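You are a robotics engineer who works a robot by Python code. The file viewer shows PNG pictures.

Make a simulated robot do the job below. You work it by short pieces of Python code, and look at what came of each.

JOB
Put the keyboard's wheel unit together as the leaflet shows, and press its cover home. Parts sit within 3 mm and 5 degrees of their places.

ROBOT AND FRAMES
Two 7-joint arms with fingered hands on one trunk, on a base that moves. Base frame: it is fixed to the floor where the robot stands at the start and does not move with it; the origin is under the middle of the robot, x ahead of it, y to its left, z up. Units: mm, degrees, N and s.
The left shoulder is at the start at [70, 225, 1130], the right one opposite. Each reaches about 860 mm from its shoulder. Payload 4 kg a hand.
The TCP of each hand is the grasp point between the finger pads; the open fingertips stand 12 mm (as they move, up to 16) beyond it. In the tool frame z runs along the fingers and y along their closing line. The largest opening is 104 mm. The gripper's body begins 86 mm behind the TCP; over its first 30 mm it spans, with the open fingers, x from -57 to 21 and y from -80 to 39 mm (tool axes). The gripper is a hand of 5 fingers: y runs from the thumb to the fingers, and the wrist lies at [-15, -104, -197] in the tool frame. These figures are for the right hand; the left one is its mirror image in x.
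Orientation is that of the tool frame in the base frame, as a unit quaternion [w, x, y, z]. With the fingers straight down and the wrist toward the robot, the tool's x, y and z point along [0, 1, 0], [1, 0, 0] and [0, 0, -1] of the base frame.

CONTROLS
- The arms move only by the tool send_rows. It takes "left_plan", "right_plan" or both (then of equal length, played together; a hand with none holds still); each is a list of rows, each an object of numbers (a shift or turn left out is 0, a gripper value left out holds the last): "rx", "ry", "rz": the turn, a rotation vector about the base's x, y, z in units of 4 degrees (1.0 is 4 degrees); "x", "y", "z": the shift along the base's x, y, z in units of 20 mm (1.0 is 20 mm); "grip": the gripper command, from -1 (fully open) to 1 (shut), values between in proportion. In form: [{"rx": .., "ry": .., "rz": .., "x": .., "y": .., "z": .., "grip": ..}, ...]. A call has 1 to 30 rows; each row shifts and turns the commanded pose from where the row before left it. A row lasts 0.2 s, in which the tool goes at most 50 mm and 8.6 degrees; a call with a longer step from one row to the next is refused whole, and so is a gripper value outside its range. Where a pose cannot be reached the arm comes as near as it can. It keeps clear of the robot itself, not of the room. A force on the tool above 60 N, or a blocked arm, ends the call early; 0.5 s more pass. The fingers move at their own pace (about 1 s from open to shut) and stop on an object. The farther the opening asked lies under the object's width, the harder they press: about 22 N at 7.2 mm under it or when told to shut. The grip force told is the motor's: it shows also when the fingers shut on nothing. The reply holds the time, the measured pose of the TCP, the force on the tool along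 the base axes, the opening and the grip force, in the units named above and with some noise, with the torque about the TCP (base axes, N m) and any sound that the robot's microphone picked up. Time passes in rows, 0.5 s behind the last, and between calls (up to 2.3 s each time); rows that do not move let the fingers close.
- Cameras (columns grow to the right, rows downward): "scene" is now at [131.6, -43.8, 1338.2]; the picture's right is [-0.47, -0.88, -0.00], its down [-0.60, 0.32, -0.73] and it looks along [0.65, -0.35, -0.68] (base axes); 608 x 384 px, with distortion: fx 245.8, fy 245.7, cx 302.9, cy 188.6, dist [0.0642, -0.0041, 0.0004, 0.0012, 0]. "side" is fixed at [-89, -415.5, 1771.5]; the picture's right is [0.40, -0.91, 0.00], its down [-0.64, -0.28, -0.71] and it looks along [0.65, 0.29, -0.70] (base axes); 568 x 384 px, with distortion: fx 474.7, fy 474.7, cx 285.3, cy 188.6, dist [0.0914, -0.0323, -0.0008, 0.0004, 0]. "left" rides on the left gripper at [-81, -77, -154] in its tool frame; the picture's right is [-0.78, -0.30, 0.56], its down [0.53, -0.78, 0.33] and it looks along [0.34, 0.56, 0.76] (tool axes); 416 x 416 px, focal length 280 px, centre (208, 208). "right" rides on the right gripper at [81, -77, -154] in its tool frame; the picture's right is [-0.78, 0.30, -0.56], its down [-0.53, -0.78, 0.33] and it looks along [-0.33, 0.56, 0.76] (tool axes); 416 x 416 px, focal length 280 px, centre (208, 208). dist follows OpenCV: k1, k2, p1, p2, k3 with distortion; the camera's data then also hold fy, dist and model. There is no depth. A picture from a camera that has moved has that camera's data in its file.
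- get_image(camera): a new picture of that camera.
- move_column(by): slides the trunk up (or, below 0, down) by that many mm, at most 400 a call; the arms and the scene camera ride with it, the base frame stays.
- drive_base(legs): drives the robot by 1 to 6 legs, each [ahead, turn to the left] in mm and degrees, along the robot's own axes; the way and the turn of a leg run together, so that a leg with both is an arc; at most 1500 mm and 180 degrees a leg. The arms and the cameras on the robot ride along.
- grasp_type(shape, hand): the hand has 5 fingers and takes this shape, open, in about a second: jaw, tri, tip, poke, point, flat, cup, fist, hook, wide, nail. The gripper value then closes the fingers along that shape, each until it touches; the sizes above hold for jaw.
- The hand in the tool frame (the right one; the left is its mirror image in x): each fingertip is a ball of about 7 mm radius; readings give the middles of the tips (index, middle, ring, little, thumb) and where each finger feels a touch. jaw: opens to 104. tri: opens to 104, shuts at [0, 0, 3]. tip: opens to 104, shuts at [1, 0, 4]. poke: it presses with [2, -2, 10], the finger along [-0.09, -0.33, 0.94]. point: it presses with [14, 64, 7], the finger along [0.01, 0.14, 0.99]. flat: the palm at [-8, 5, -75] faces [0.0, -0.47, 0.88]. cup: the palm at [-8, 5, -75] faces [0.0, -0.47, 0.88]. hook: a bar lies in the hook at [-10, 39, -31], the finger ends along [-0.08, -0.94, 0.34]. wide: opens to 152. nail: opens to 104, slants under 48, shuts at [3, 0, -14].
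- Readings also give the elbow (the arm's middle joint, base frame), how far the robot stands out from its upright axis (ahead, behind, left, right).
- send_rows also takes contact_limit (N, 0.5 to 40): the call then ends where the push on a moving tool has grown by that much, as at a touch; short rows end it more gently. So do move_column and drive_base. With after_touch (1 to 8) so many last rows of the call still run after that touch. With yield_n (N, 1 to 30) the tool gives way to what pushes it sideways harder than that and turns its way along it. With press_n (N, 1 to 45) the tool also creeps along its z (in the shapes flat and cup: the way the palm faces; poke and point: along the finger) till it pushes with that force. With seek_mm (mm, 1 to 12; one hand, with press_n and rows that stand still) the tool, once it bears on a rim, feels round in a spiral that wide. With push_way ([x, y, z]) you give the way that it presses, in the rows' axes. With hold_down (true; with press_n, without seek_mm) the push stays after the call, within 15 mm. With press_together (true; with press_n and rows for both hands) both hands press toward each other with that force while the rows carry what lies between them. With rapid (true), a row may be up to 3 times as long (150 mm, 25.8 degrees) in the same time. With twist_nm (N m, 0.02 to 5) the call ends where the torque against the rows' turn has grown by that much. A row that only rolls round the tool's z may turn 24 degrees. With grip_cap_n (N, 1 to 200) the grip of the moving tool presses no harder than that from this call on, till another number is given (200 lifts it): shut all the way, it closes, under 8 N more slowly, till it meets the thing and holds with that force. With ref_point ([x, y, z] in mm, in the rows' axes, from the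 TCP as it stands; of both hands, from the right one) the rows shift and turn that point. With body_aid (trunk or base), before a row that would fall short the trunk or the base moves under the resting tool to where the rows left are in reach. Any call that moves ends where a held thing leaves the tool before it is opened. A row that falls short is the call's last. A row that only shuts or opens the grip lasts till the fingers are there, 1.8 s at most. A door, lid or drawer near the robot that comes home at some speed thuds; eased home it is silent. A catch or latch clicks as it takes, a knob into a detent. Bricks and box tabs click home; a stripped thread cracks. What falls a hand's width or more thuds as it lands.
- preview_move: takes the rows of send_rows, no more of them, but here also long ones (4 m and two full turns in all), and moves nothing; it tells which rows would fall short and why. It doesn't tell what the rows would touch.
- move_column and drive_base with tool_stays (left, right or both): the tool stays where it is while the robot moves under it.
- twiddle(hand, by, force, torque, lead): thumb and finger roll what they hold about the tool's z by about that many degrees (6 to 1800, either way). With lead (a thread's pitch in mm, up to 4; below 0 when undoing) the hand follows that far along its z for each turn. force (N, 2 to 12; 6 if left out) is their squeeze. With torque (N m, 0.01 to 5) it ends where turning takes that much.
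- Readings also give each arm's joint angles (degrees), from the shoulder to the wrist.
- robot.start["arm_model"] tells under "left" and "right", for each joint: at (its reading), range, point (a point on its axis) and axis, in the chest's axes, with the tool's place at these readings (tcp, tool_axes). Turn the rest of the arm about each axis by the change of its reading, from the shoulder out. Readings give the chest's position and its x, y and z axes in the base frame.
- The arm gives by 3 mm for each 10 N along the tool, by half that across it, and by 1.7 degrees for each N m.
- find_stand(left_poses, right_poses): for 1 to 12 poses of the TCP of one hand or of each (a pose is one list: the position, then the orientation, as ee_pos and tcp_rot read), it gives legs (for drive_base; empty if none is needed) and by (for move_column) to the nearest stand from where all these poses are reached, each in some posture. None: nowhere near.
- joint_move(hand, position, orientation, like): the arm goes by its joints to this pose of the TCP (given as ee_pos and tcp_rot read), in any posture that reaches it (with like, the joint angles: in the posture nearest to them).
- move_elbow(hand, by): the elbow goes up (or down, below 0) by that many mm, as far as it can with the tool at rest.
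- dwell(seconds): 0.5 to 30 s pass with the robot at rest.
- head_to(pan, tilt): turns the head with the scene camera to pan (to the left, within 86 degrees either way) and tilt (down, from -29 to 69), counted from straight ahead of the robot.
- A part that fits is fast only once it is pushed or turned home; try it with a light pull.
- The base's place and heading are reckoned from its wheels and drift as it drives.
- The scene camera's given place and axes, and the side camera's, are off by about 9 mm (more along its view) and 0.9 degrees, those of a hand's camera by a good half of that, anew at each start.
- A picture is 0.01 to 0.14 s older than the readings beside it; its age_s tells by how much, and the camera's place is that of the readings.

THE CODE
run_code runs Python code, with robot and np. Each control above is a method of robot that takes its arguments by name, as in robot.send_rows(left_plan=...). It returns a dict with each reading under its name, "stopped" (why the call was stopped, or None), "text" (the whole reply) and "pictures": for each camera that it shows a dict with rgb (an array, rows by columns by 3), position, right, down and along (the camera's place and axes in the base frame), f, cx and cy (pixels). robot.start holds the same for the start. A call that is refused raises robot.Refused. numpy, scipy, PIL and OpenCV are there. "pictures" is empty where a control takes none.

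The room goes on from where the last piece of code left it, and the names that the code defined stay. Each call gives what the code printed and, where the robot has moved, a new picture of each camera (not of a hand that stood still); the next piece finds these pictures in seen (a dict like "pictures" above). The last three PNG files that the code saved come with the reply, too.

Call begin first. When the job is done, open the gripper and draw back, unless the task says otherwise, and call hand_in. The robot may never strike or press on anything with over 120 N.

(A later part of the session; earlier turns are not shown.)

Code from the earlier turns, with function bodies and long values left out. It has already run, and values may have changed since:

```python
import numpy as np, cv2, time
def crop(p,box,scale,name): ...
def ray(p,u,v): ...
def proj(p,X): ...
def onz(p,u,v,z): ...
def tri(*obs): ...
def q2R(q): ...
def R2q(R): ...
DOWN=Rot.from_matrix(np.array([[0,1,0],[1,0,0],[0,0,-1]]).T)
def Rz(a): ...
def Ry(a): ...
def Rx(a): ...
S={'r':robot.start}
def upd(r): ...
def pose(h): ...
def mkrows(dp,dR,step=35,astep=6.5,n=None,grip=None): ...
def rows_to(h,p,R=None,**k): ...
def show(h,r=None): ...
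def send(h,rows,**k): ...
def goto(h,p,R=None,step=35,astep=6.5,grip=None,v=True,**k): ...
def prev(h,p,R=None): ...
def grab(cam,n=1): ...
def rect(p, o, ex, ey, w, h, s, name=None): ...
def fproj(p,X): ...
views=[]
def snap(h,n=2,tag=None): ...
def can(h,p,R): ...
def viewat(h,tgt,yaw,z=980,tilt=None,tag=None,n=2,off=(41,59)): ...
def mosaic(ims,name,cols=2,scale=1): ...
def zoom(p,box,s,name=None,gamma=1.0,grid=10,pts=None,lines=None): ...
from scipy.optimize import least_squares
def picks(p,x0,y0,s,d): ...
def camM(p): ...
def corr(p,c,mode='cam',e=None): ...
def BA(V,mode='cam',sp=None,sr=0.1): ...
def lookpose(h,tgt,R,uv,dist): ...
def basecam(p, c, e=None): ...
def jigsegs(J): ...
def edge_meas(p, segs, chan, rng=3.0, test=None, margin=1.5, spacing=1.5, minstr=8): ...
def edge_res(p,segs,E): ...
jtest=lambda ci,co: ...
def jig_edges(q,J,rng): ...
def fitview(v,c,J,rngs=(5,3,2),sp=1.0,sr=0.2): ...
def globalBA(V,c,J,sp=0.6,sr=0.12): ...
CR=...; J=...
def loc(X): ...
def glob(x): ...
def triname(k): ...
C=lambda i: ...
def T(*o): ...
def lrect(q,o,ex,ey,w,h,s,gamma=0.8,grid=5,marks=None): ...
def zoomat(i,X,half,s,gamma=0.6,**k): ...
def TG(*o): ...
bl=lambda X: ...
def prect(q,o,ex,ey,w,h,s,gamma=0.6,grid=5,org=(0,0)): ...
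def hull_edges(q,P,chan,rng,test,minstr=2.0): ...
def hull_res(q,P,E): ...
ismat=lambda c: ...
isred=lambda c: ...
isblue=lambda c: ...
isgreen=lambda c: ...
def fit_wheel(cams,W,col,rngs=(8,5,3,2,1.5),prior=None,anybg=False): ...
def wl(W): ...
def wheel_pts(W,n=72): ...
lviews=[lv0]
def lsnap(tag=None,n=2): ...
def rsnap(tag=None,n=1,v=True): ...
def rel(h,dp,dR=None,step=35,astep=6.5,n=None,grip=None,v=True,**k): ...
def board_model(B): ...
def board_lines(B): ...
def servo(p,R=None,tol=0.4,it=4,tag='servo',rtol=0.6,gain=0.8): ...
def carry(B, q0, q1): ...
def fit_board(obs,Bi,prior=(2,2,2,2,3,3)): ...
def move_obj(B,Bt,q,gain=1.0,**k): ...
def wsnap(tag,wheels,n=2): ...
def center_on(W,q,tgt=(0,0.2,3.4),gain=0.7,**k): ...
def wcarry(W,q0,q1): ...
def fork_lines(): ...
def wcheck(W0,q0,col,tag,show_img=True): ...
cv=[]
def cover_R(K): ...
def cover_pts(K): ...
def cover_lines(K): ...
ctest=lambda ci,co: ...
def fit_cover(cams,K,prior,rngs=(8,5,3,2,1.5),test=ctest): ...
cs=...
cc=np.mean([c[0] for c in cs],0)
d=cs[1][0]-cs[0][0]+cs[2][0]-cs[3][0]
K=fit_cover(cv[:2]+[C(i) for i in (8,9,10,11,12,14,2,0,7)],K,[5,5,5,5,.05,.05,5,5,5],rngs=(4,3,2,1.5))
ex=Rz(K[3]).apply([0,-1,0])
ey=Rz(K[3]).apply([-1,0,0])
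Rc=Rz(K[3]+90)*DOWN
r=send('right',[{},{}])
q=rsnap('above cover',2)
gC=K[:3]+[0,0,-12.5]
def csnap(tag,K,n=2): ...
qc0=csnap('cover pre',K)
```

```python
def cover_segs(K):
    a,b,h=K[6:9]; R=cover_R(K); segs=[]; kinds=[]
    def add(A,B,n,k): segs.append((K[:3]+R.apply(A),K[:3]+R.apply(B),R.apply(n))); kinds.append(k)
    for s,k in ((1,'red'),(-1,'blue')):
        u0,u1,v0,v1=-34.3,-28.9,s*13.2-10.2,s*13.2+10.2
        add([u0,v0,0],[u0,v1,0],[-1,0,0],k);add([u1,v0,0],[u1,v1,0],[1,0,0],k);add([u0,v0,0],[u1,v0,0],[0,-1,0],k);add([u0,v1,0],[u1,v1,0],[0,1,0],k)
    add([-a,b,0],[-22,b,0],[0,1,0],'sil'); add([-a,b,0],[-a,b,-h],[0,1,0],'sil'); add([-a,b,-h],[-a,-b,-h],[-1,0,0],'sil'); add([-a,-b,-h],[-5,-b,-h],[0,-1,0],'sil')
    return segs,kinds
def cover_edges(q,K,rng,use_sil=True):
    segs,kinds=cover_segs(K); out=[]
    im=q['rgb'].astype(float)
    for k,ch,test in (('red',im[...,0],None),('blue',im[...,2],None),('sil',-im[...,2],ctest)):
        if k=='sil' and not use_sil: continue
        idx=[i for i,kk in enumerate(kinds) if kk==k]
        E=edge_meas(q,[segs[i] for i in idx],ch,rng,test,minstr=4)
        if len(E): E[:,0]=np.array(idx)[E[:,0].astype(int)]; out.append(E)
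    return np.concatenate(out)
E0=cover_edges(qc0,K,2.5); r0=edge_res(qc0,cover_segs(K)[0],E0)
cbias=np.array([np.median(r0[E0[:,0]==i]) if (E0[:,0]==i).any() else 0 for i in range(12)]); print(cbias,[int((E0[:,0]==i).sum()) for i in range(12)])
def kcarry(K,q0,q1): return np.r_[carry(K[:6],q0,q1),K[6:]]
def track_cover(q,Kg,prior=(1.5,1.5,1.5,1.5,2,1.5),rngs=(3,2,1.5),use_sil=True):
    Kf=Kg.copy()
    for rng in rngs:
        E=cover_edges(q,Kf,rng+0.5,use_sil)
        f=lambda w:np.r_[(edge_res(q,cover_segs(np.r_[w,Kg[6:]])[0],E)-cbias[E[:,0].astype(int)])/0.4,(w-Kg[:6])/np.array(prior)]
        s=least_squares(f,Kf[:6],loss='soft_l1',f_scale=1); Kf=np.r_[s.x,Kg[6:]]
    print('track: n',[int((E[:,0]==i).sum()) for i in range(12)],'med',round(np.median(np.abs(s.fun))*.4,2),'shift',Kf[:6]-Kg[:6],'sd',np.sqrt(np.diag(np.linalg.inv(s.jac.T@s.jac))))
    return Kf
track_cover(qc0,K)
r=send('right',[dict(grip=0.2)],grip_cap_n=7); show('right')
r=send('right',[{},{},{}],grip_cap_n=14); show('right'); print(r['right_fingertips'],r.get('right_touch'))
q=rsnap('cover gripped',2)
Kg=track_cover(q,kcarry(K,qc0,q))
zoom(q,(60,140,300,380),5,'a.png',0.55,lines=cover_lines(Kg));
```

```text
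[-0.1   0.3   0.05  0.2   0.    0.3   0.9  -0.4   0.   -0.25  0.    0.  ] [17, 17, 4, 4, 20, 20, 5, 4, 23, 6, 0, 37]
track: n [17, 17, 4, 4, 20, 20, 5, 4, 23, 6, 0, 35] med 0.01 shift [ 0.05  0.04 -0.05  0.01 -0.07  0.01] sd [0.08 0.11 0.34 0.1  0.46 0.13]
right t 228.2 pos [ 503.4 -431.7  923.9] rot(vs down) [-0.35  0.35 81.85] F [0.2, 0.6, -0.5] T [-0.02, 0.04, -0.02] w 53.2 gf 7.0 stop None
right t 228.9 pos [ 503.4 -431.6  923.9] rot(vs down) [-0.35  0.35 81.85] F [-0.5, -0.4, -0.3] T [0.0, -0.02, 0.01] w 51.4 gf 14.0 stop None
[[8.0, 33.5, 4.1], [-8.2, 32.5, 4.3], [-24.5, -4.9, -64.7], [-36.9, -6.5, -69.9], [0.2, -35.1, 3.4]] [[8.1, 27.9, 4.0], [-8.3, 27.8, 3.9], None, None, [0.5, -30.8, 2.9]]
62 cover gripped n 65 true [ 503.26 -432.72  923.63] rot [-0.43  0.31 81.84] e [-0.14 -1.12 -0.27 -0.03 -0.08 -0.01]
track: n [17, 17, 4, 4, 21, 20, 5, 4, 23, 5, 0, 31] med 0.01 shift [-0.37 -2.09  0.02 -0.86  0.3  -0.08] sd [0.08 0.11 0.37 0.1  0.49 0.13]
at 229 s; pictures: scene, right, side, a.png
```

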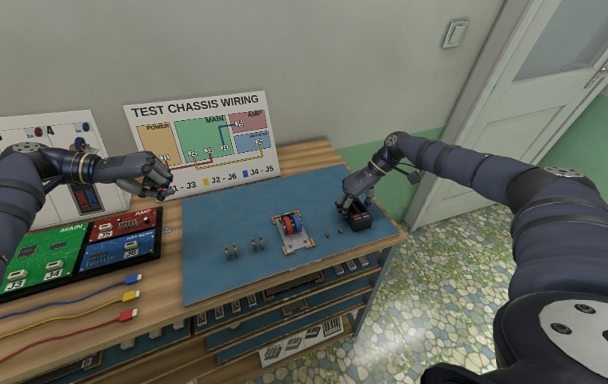

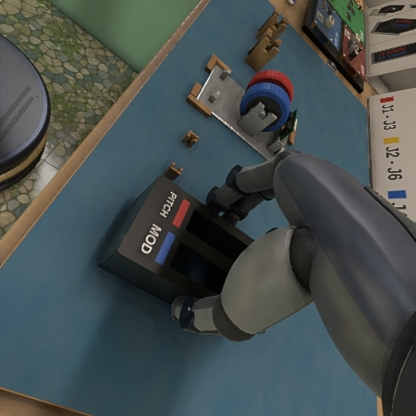

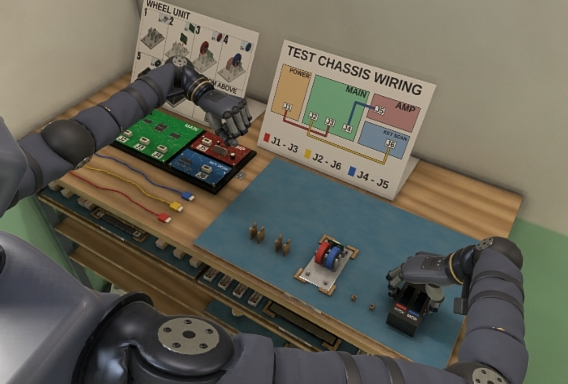

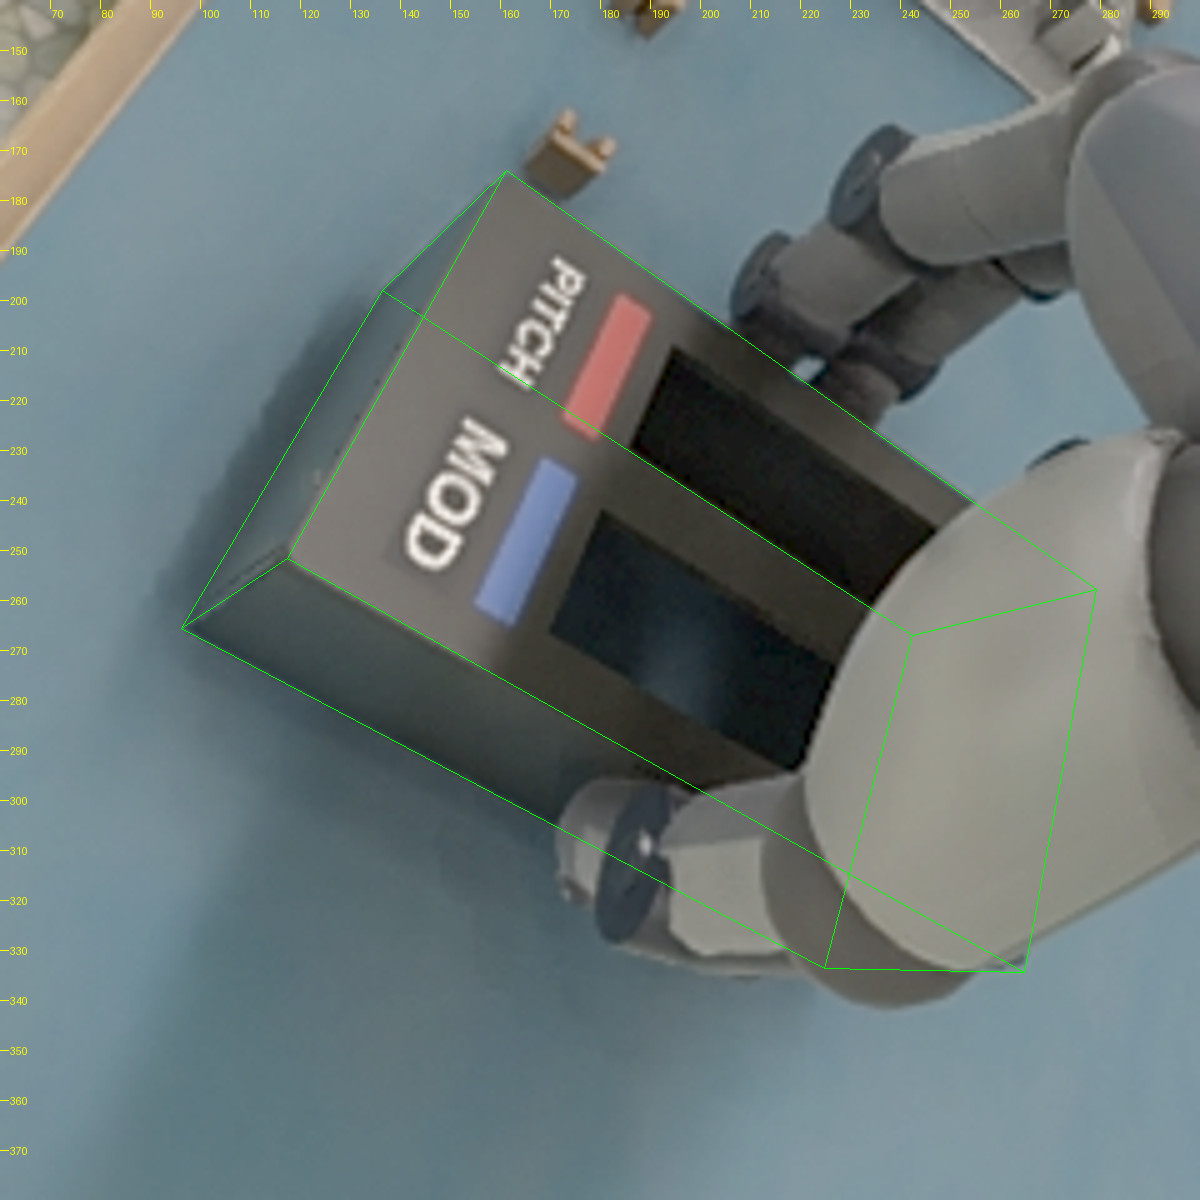

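```python
qc1,K1=q,Kg
rel('right',[0,0,15],step=4)
rel('right',[0,0,65],step=10)
print(S['r']['right_fingertips'],S['r'].get('right_touch'))
q=rsnap('cover lifted',2); print(S['r']['right_mean force'])
K2=track_cover(q,kcarry(K1,qc1,q)); qc2=q; print(K2)
lv=lsnap('cover lifted',2)
mosaic([zoomat(q,K2[:3]-[0,0,10],110,3.3,0.55,lines=cover_lines(K2)),zoomat(lv['cam'],K2[:3]-[0,0,20],50,7,0.55,lines=cover_lines(K2))],'a.png')
```

```text
right t 230.5 pos [ 503.7 -432.   939.3] rot(vs down) [-0.53  0.35 81.85] F [0.2, -0.2, -0.6] T [-0.01, -0.03, 0.05] w 51.5 gf 14.1 stop None
right t 232.3 pos [ 503.1 -432.2 1003.9] rot(vs down) [-0.53  0.35 81.97] F [0.1, -0.4, -0.4] T [0.01, -0.02, -0.01] w 51.5 gf 14.0 stop None
[[8.0, 33.5, 4.1], [-8.2, 32.5, 4.3], [-24.5, -4.9, -64.7], [-36.9, -6.5, -69.9], [0.2, -35.1, 3.4]] [[8.5, 28.0, 4.1], [-9.3, 28.2, 4.0], None, None, [-0.5, -29.9, 2.4]]
63 cover lifted n 59 true [ 503.06 -432.05 1003.8 ] rot [-0.4   0.44 81.86] e [-0.14  0.15  0.3   0.03  0.02 -0.11]
[0.06, 0.03, -0.31]
track: n [17, 17, 4, 4, 21, 20, 5, 4, 31, 13, 40, 46] med 0.0 shift [ 0.17  0.05 -0.19 -0.01  0.53  0.  ] sd [0.07 0.1  0.2  0.08 0.09 0.13]
[ 503.1  -433.27 1016.16   -8.72    1.04   -0.09   54.79   28.69   42.87]
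 (95, 148, 315, 368)
 (198, 108, 298, 208)
at 233 s; pictures: scene, right, side, a.png
```

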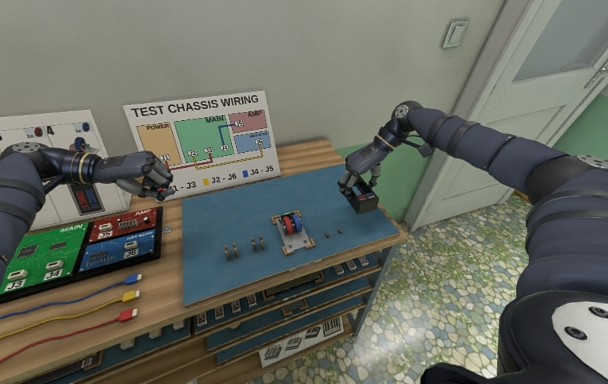

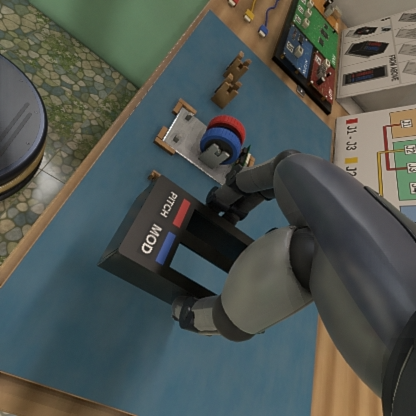

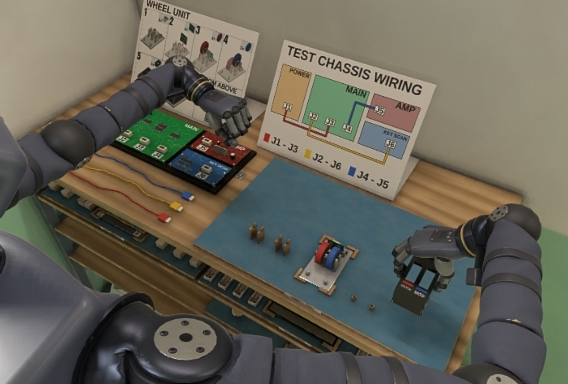

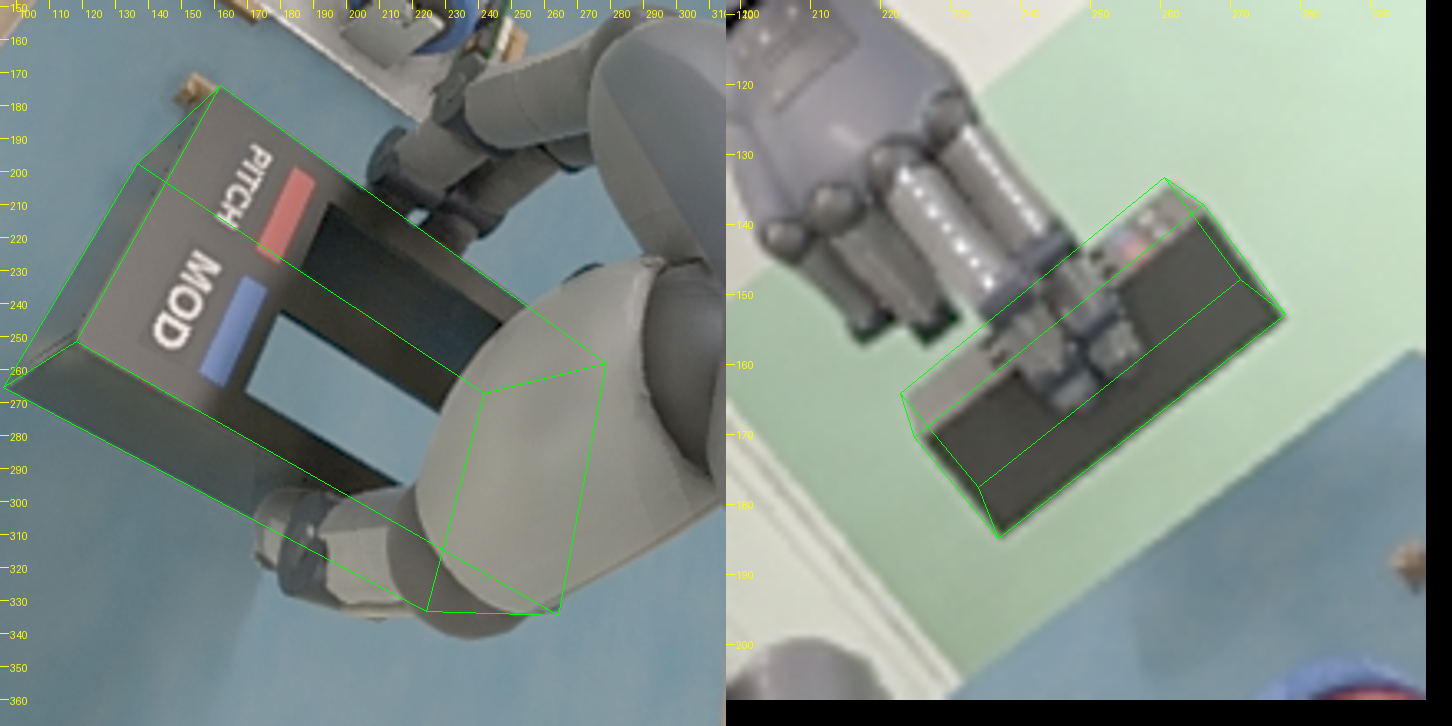

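```python
ctr=glob([-0.1,0.15,0])
K2m=K2.copy(); K2m[4]=0.6
Kt=np.r_[ctr[0],ctr[1],1010,J[2],0,0]
move_obj(K2m,Kt,qc2,step=15)
print(S['r']['right_joint angles'],S['r']['right_elbow'])
anytest=lambda ci,co: co[2]>1.35*ci[2] and ci[2]-ci[0]<22
def ccheck(Kp,qp,tag,img=True):
    q=rsnap(tag,2,v=False); F=S['r']['right_mean force']; T=S['r']['right_wrist_torque']; lv=lsnap(tag,2)
    Kc=kcarry(Kp,qp,q); Kf=track_cover(q,Kc)
    print('jig n',len(q['E']),len(lv['E']),'e',q['e'],'F',F,'T',T)
    for nm,k in (('carried',Kc),('tracked',Kf)):
        print(nm,'top',loc(k[:3]),'bottom',loc(k[:3]+cover_R(k).apply([0,0,-k[8]])),'yaw/pitch/roll',k[3:6]-[J[2],0,0])
    if img: mosaic([zoomat(q,Kf[:3]-[25,0,25],110,3.3,0.55,lines=cover_lines(Kf)),zoomat(lv['cam'],Kf[:3]-[0,0,30],66,5.5,0.55,lines=cover_lines(Kf))],'a.png')
    return q,Kc,Kf
q,Kc,Kf=ccheck(K2,qc2,'cover over')
Kl=fit_cover([lviews[-1]['cam']],Kf,[1,.05,1,.05,2,.05,.01,.01,.01],rngs=(3,2,1.5),test=anytest); print(loc(Kl[:3]))
```

```text
right t 236.6 pos [ 539.  -239.3  997.2] rot(vs down) [-0.62  0.09 82.89] F [-0.3, -0.1, -0.5] T [0.02, -0.04, -0.03] w 51.2 gf 13.5 stop None
[69.0, 54.9, -73.0, 87.2, 108.5, -67.4, -58.8] [265.2, -482.1, 1208.0]
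track: n [17, 17, 4, 4, 21, 20, 5, 4, 12, 8, 1, 1] med 0.0 shift [ 0.16 -0.08 -0.05  0.12 -0.21  0.09] sd [0.15 0.23 0.45 0.15 0.32 0.27]
jig n 159 60 e [ 1.09  0.01  0.97  0.   -0.04 -0.08] F [-0.05, 0.18, -0.25] T [0.03, 0.02, 0.01]
carried top [   0.01   -0.23 1010.62] bottom [ -0.39  -0.21 967.75] yaw/pitch/roll [0.11 0.54 0.03]
tracked top [   0.18   -0.29 1010.58] bottom [ -0.06  -0.2  967.71] yaw/pitch/roll [0.23 0.32 0.13]
 (53, 139, 273, 359)
 (203, 129, 335, 261)
cover [ 539.59 -240.72 1010.13   -7.64   -0.25    0.14   54.79   28.69   42.87] [74] med 0.21114869392396904 sd [0.19 0.05 0.15 0.05 0.24 0.05 0.01 0.01 0.01]
[  -0.43   -0.38 1010.13]
at 238 s; pictures: scene, right, side, a.png
```

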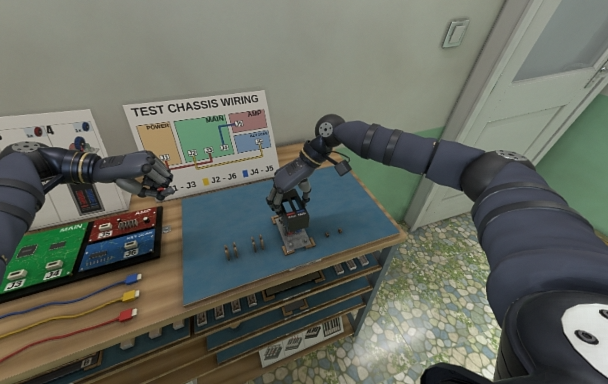

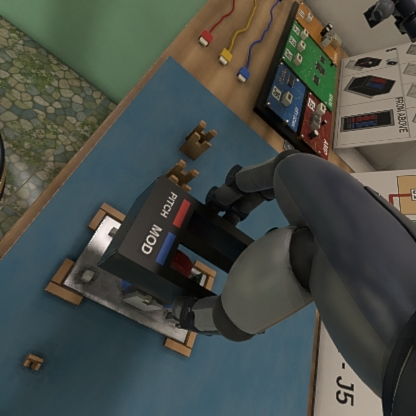

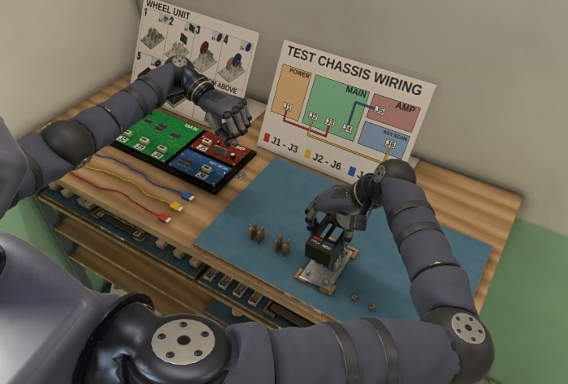

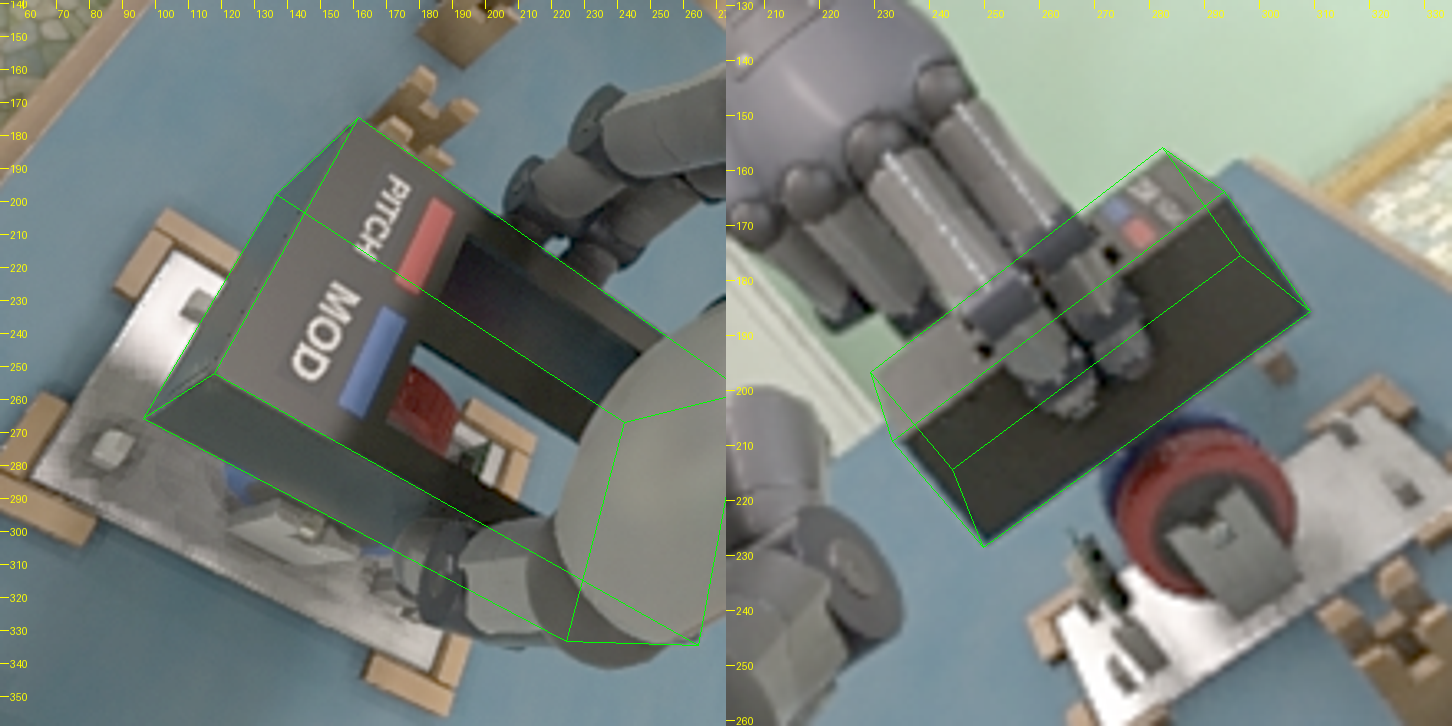

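```python
K3,qc3=Kf.copy(),q; K3[4]=0.1
rel('right',Rz(J[2]).apply([0,0.3,0])+[0,0,-31],step=3,contact_limit=3)
q,Kc,Kf=ccheck(K3,qc3,'cover low')
```

```text
right t 240.1 pos [ 540.5 -238.3  967.5] rot(vs down) [-0.62  0.09 82.89] F [-0.3, -0.5, -1.4] T [0.0, 0.0, -0.02] w 51.4 gf 14.3 stop None
track: n [17, 17, 4, 4, 21, 20, 5, 4, 14, 7, 3, 0] med 0.01 shift [-0.12 -0.11  0.27 -0.13  0.09 -0.13] sd [0.27 0.4  0.73 0.2  0.24 0.5 ]
jig n 138 50 e [-0.5  -1.2   0.19 -0.    0.08 -0.03] F [0.11, -0.19, -0.12] T [0.03, 0.0, 0.0]
carried top [  0.14  -0.4  980.3 ] bottom [ -0.02  -0.32 937.42] yaw/pitch/roll [0.28 0.21 0.11]
tracked top [  0.03  -0.53 980.56] bottom [ -0.2   -0.54 937.69] yaw/pitch/roll [ 0.15  0.31 -0.02]
 (53, 139, 273, 359)
 (213, 142, 345, 274)
at 241 s; pictures: scene, right, side, a.png
```

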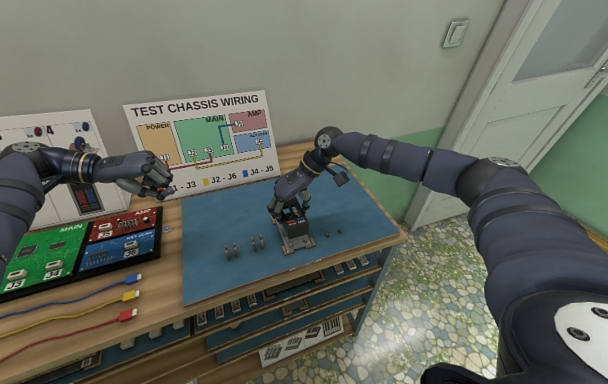

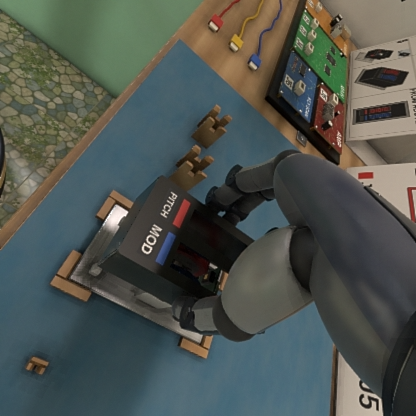

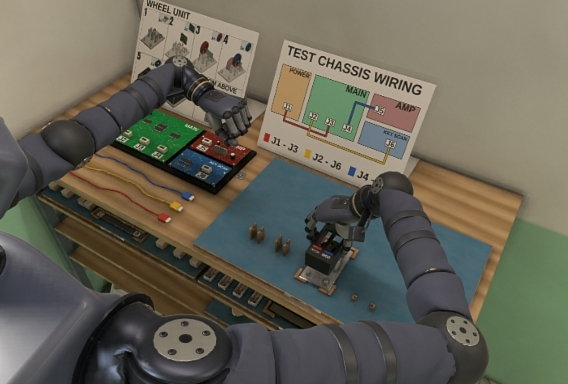

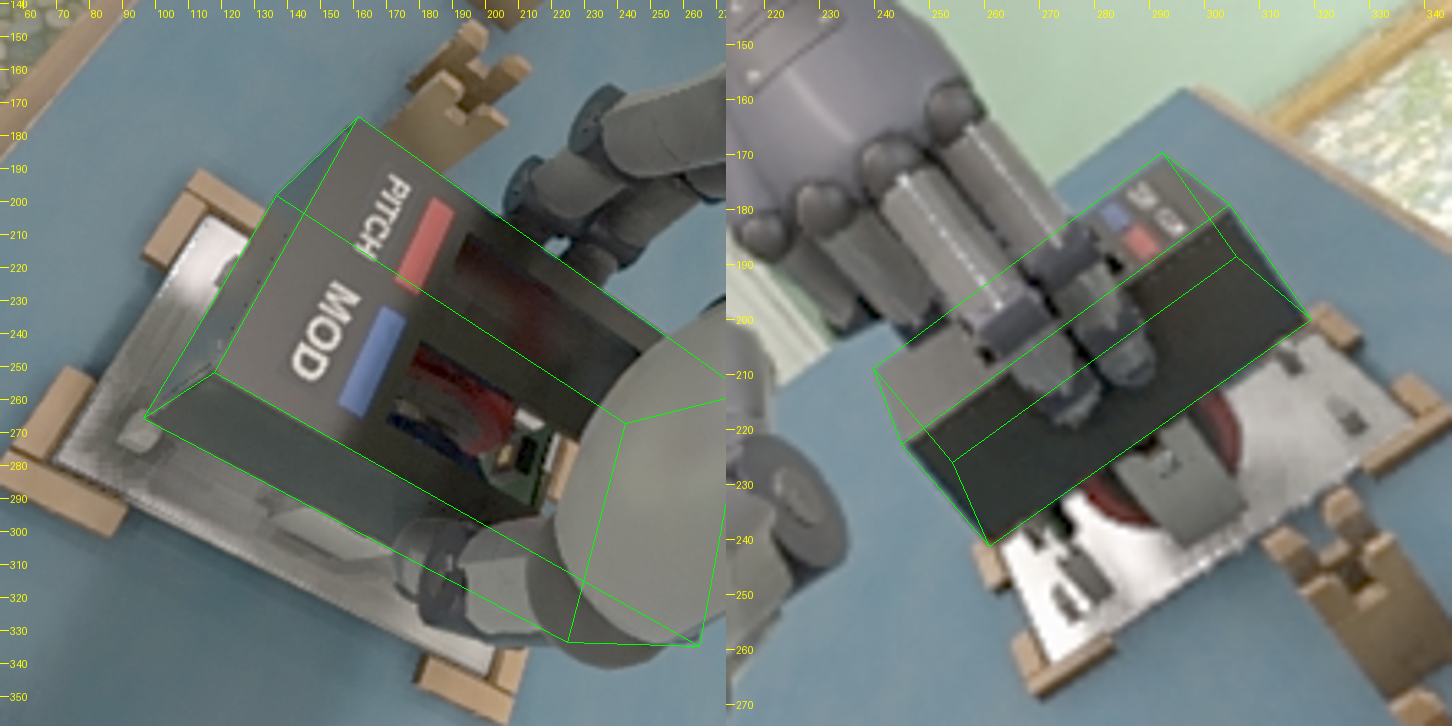

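```python
r=send('right',mkrows(Rz(J[2]).apply([0,0.5,0]),None,n=1)+[{}]+mkrows([0,0,-9],None,step=1),contact_limit=3); show('right')
q,Kc,Kf=ccheck(K3,qc3,'cover low')
```

```text
right t 243.6 pos [ 539.7 -237.4  959.6] rot(vs down) [-0.71  0.   82.77] F [0.9, -0.8, 1.3] T [-0.05, -0.01, -0.02] w 51.4 gf 14.5 stop None
track: n [17, 17, 4, 4, 21, 20, 5, 4, 19, 11, 0, 0] med 0.01 shift [-0.21 -0.12  0.32 -0.19 -0.42 -0.22] sd [0.27 0.39 0.69 0.19 0.24 0.49]
jig n 144 51 e [ 0.28 -1.35 -0.56 -0.01  0.07  0.06] F [-0.09, -0.99, -0.06] T [-0.05, 0.01, 0.02]
carried top [ -0.2    0.41 971.15] bottom [ -0.35   0.48 928.27] yaw/pitch/roll [0.25 0.21 0.1 ]
tracked top [ -0.39   0.26 971.47] bottom [ -0.22   0.17 928.6 ] yaw/pitch/roll [ 0.06 -0.22 -0.12]
 (53, 139, 273, 359)
 (217, 146, 349, 278)
at 245 s; pictures: scene, right, side, a.png
```

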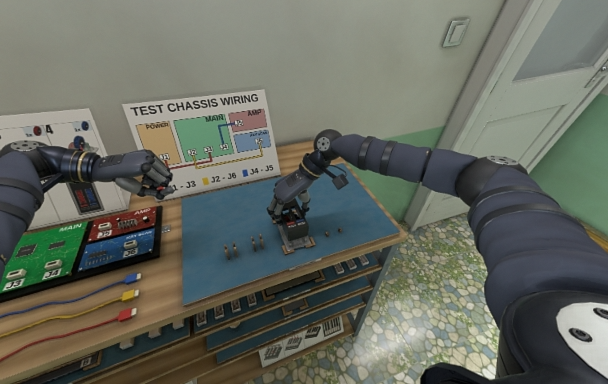

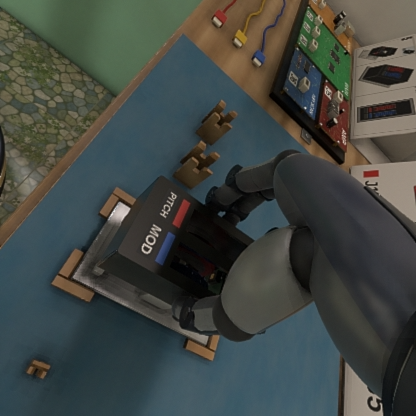

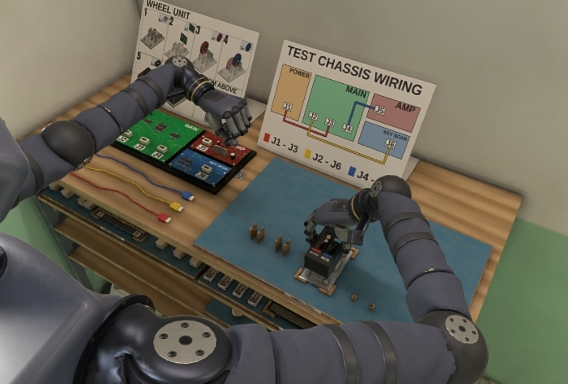

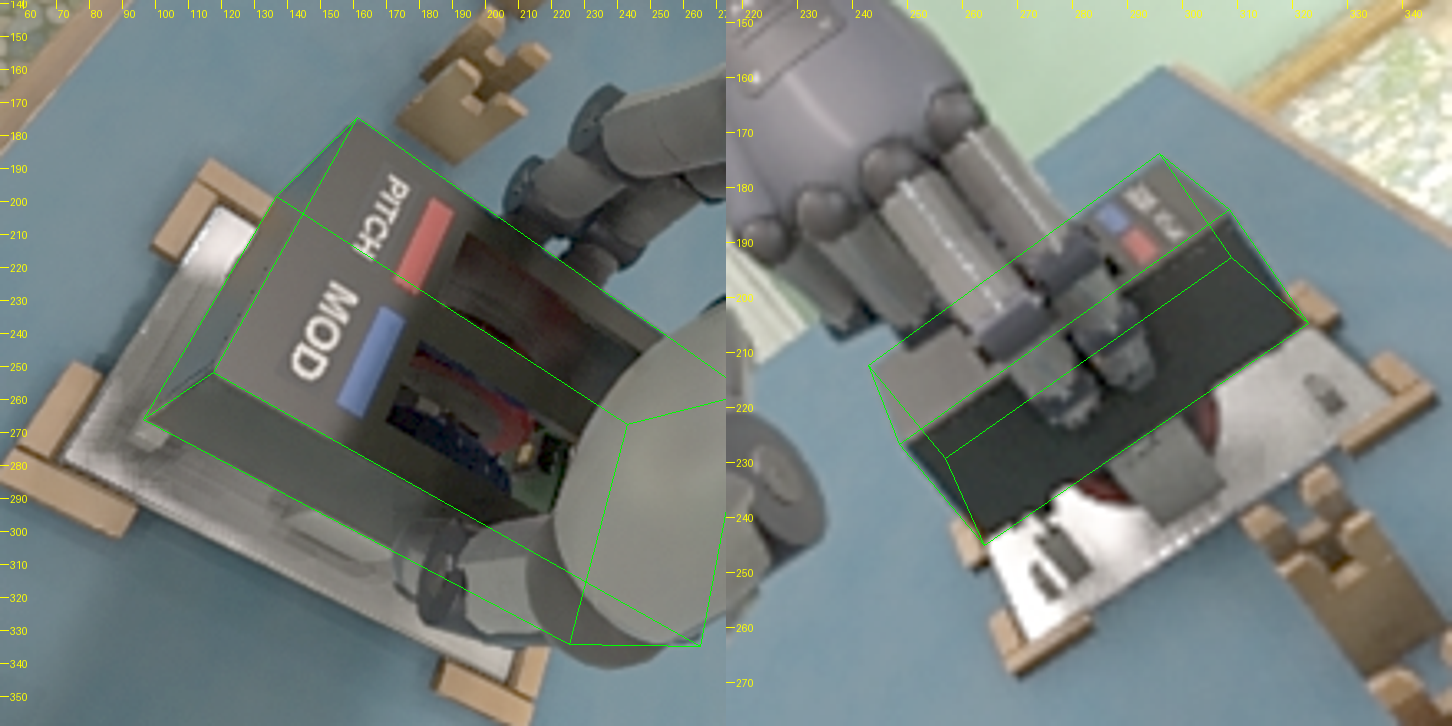

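```python
def sounds(r): return [l for l in r['text'].split('\n') if any(w in l.lower() for w in ('sound','click','heard','thud','crack','stop'))]
r=send('right',mkrows(Rz(J[2]).apply([0.1,-0.3,0]),None,n=1)+mkrows([0,0,-30],None,n=24),contact_limit=5); show('right'); print(sounds(r))
q,Kc,Kf=ccheck(K3,qc3,'cover down')
```

```text
right t 250.0 pos [ 539.9 -239.1  930.5] rot(vs down) [-0.71 -0.18 82.89] F [0.2, -0.1, 0.3] T [0.02, -0.03, -0.04] w 50.9 gf 14.0 stop None
[]
track: n [17, 17, 4, 4, 21, 20, 5, 4, 31, 10, 0, 0] med 0.01 shift [-0.23 -0.04 -0.22 -0.21  0.6   0.02] sd [0.28 0.41 0.79 0.21 0.38 0.5 ]
jig n 148 51 e [ 0.63 -0.69 -0.08 -0.02  0.16 -0.03] F [-0.04, -0.34, -0.61] T [0.01, -0.02, 0.03]
carried top [  0.68  -0.55 942.72] bottom [  0.54  -0.39 899.85] yaw/pitch/roll [0.28 0.19 0.2 ]
tracked top [  0.46  -0.62 942.5 ] bottom [ -0.12  -0.45 899.63] yaw/pitch/roll [0.07 0.78 0.22]
 (52, 139, 272, 359)
 (225, 158, 357, 290)
at 251 s; pictures: scene, right, side, a.png
```

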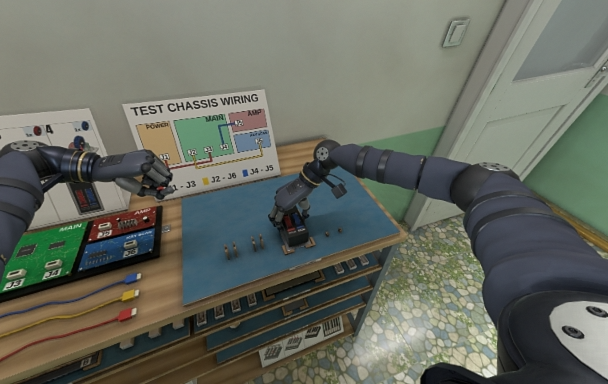

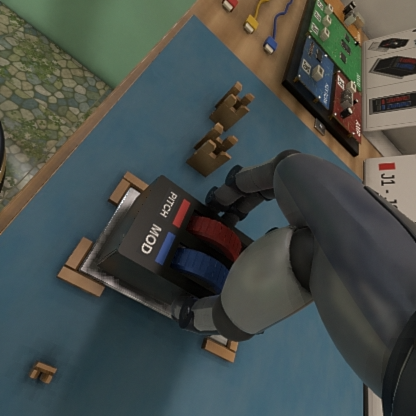

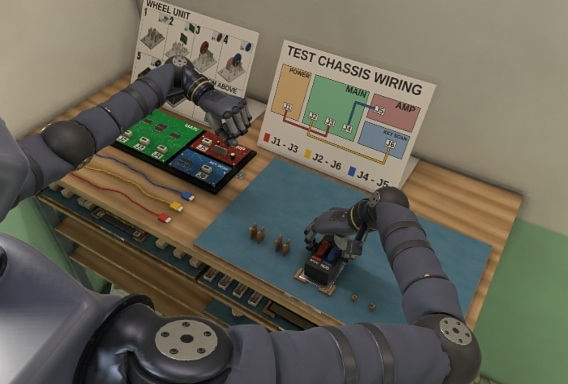

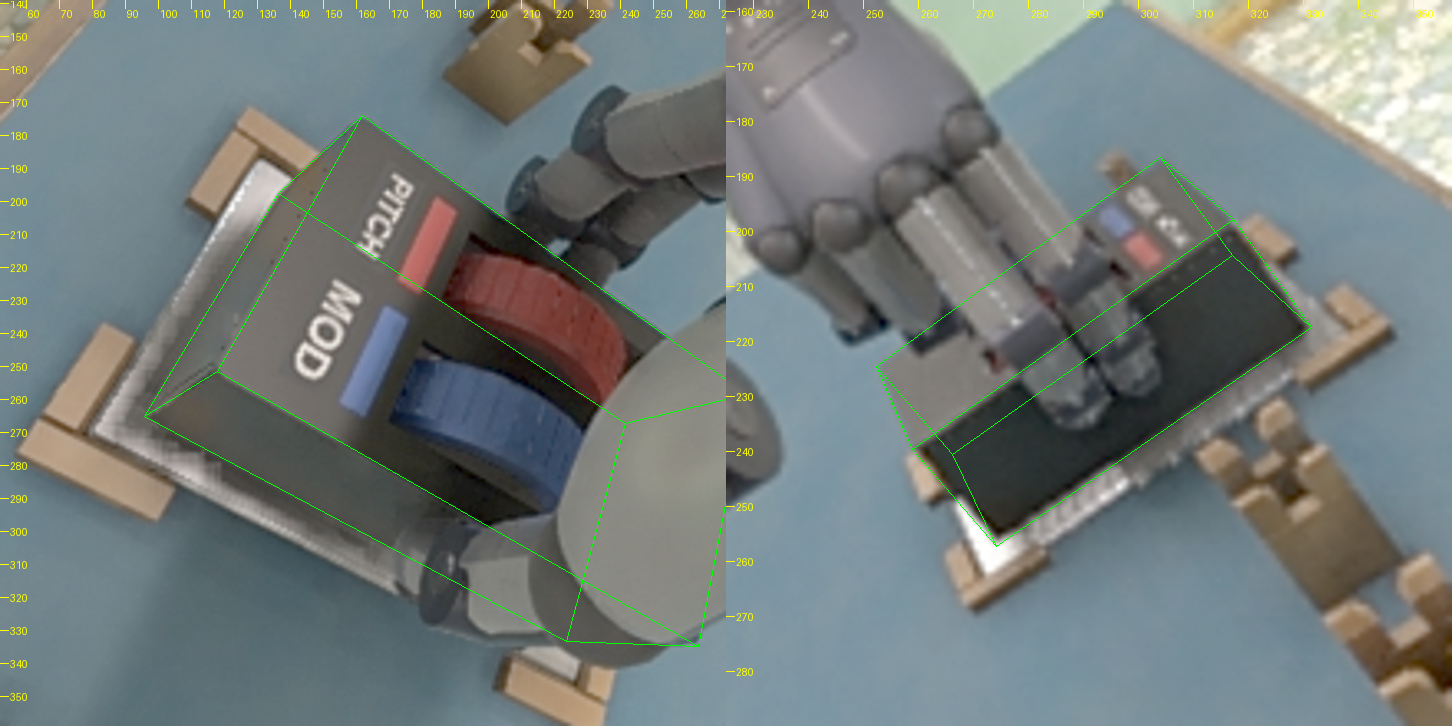

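```python
r=send('right',mkrows(Rz(J[2]).apply([-0.2,0.2,0])+[0,0,-5],None,n=10),contact_limit=6); show('right'); print(sounds(r))
q,Kc,Kf=ccheck(K3,qc3,'cover down')
```

```text
right t 253.2 pos [ 540.3 -238.3  929. ] rot(vs down) [-0.71 -0.18 82.77] F [0.6, 0.1, 3.7] T [-0.02, 0.02, 0.0] w 50.9 gf 14.4 stop None
['heard: snap']
track: n [17, 17, 4, 4, 21, 20, 5, 4, 31, 9, 0, 0] med 0.01 shift [-0.16 -0.1   0.35 -0.13  0.16 -0.  ] sd [0.28 0.41 0.79 0.21 0.39 0.5 ]
jig n 151 50 e [-0.16 -0.91 -1.21  0.03  0.24  0.04] F [0.16, 0.3, 3.75] T [-0.03, -0.01, -0.04]
carried top [  0.22  -0.11 940.1 ] bottom [  0.11  -0.01 897.22] yaw/pitch/roll [0.24 0.15 0.13]
tracked top [  0.07  -0.22 940.44] bottom [ -0.16  -0.13 897.57] yaw/pitch/roll [0.11 0.31 0.13]
 (53, 139, 273, 359)
 (226, 159, 358, 291)
at 254 s; pictures: scene, side, a.png
```

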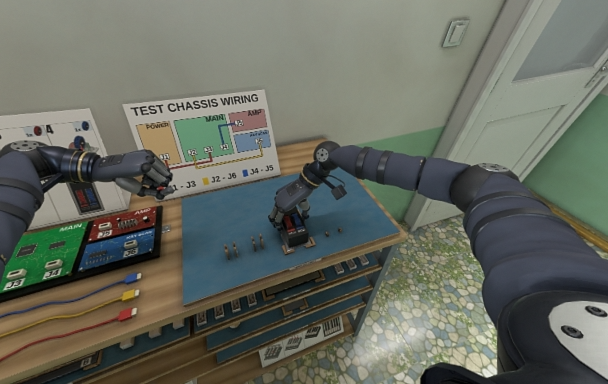

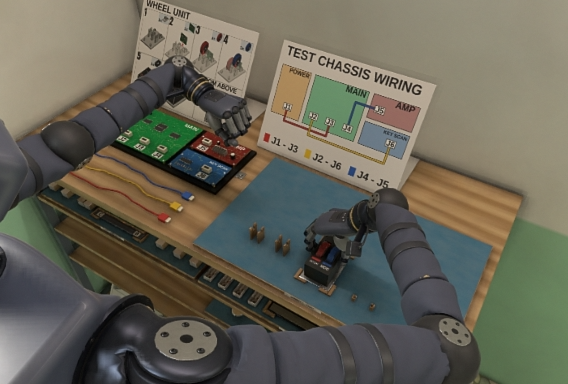

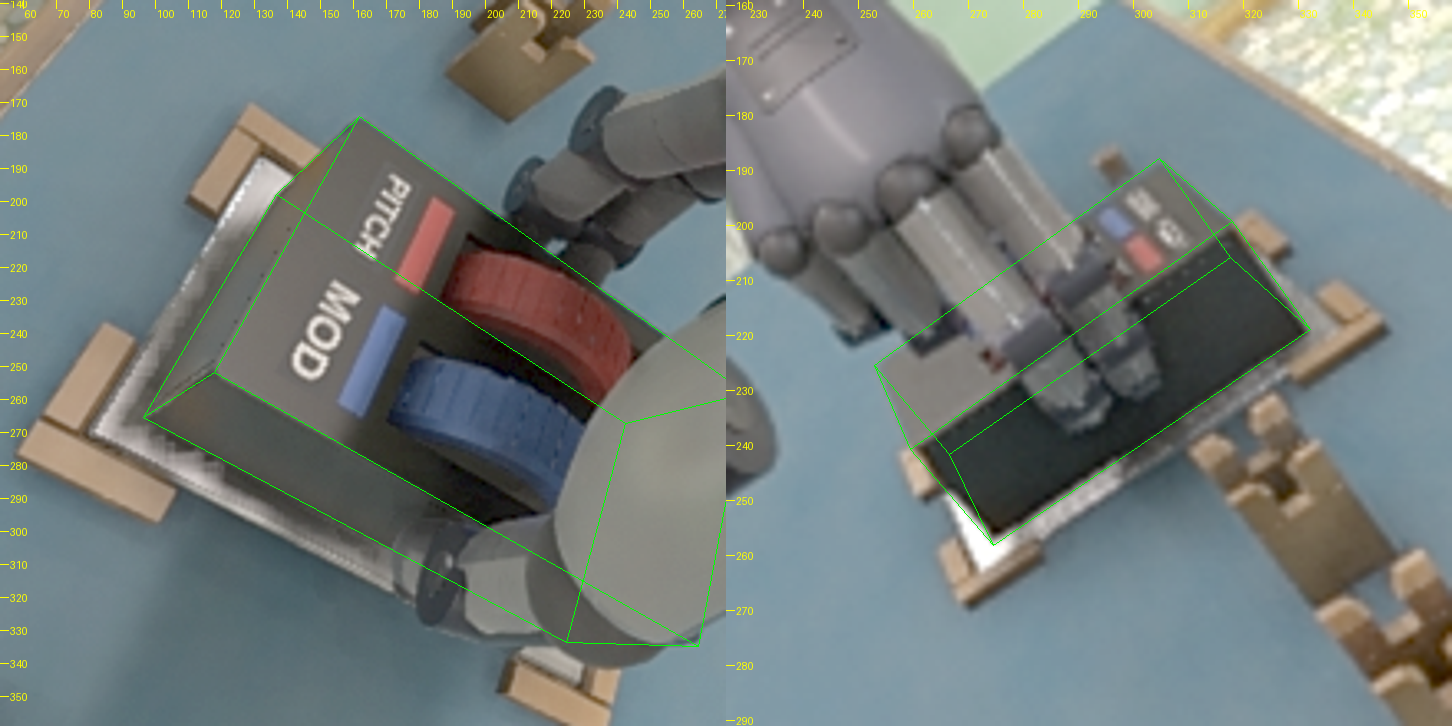

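```python
r=send('right',mkrows([0,0,-4],None,n=8),contact_limit=10); show('right'); print(sounds(r))
q,Kc,Kf=ccheck(K3,qc3,'cover pressed')
```

```text
right t 256.0 pos [ 540.1 -237.9  927.1] rot(vs down) [-0.8  -0.27 82.77] F [0.5, -0.3, 8.1] T [-0.04, -0.02, -0.07] w 50.7 gf 14.2 stop None
[]
track: n [17, 17, 4, 4, 21, 20, 5, 4, 31, 9, 0, 0] med 0.01 shift [ 0.21 -0.01  0.4   0.09  0.54  0.13] sd [0.29 0.42 0.8  0.21 0.4  0.51]
jig n 148 51 e [-0.13 -1.16  0.03 -0.02  0.08 -0.06] F [-0.15, -0.35, 9.46] T [-0.06, 0.02, -0.07]
carried top [ -0.01  -0.   939.44] bottom [ -0.     0.16 896.56] yaw/pitch/roll [ 0.14 -0.01  0.21]
tracked top [  0.2    0.01 939.84] bottom [ -0.2    0.27 896.97] yaw/pitch/roll [0.22 0.53 0.34]
 (53, 139, 273, 359)
 (226, 160, 358, 292)
at 257 s; pictures: scene, side, a.png
```

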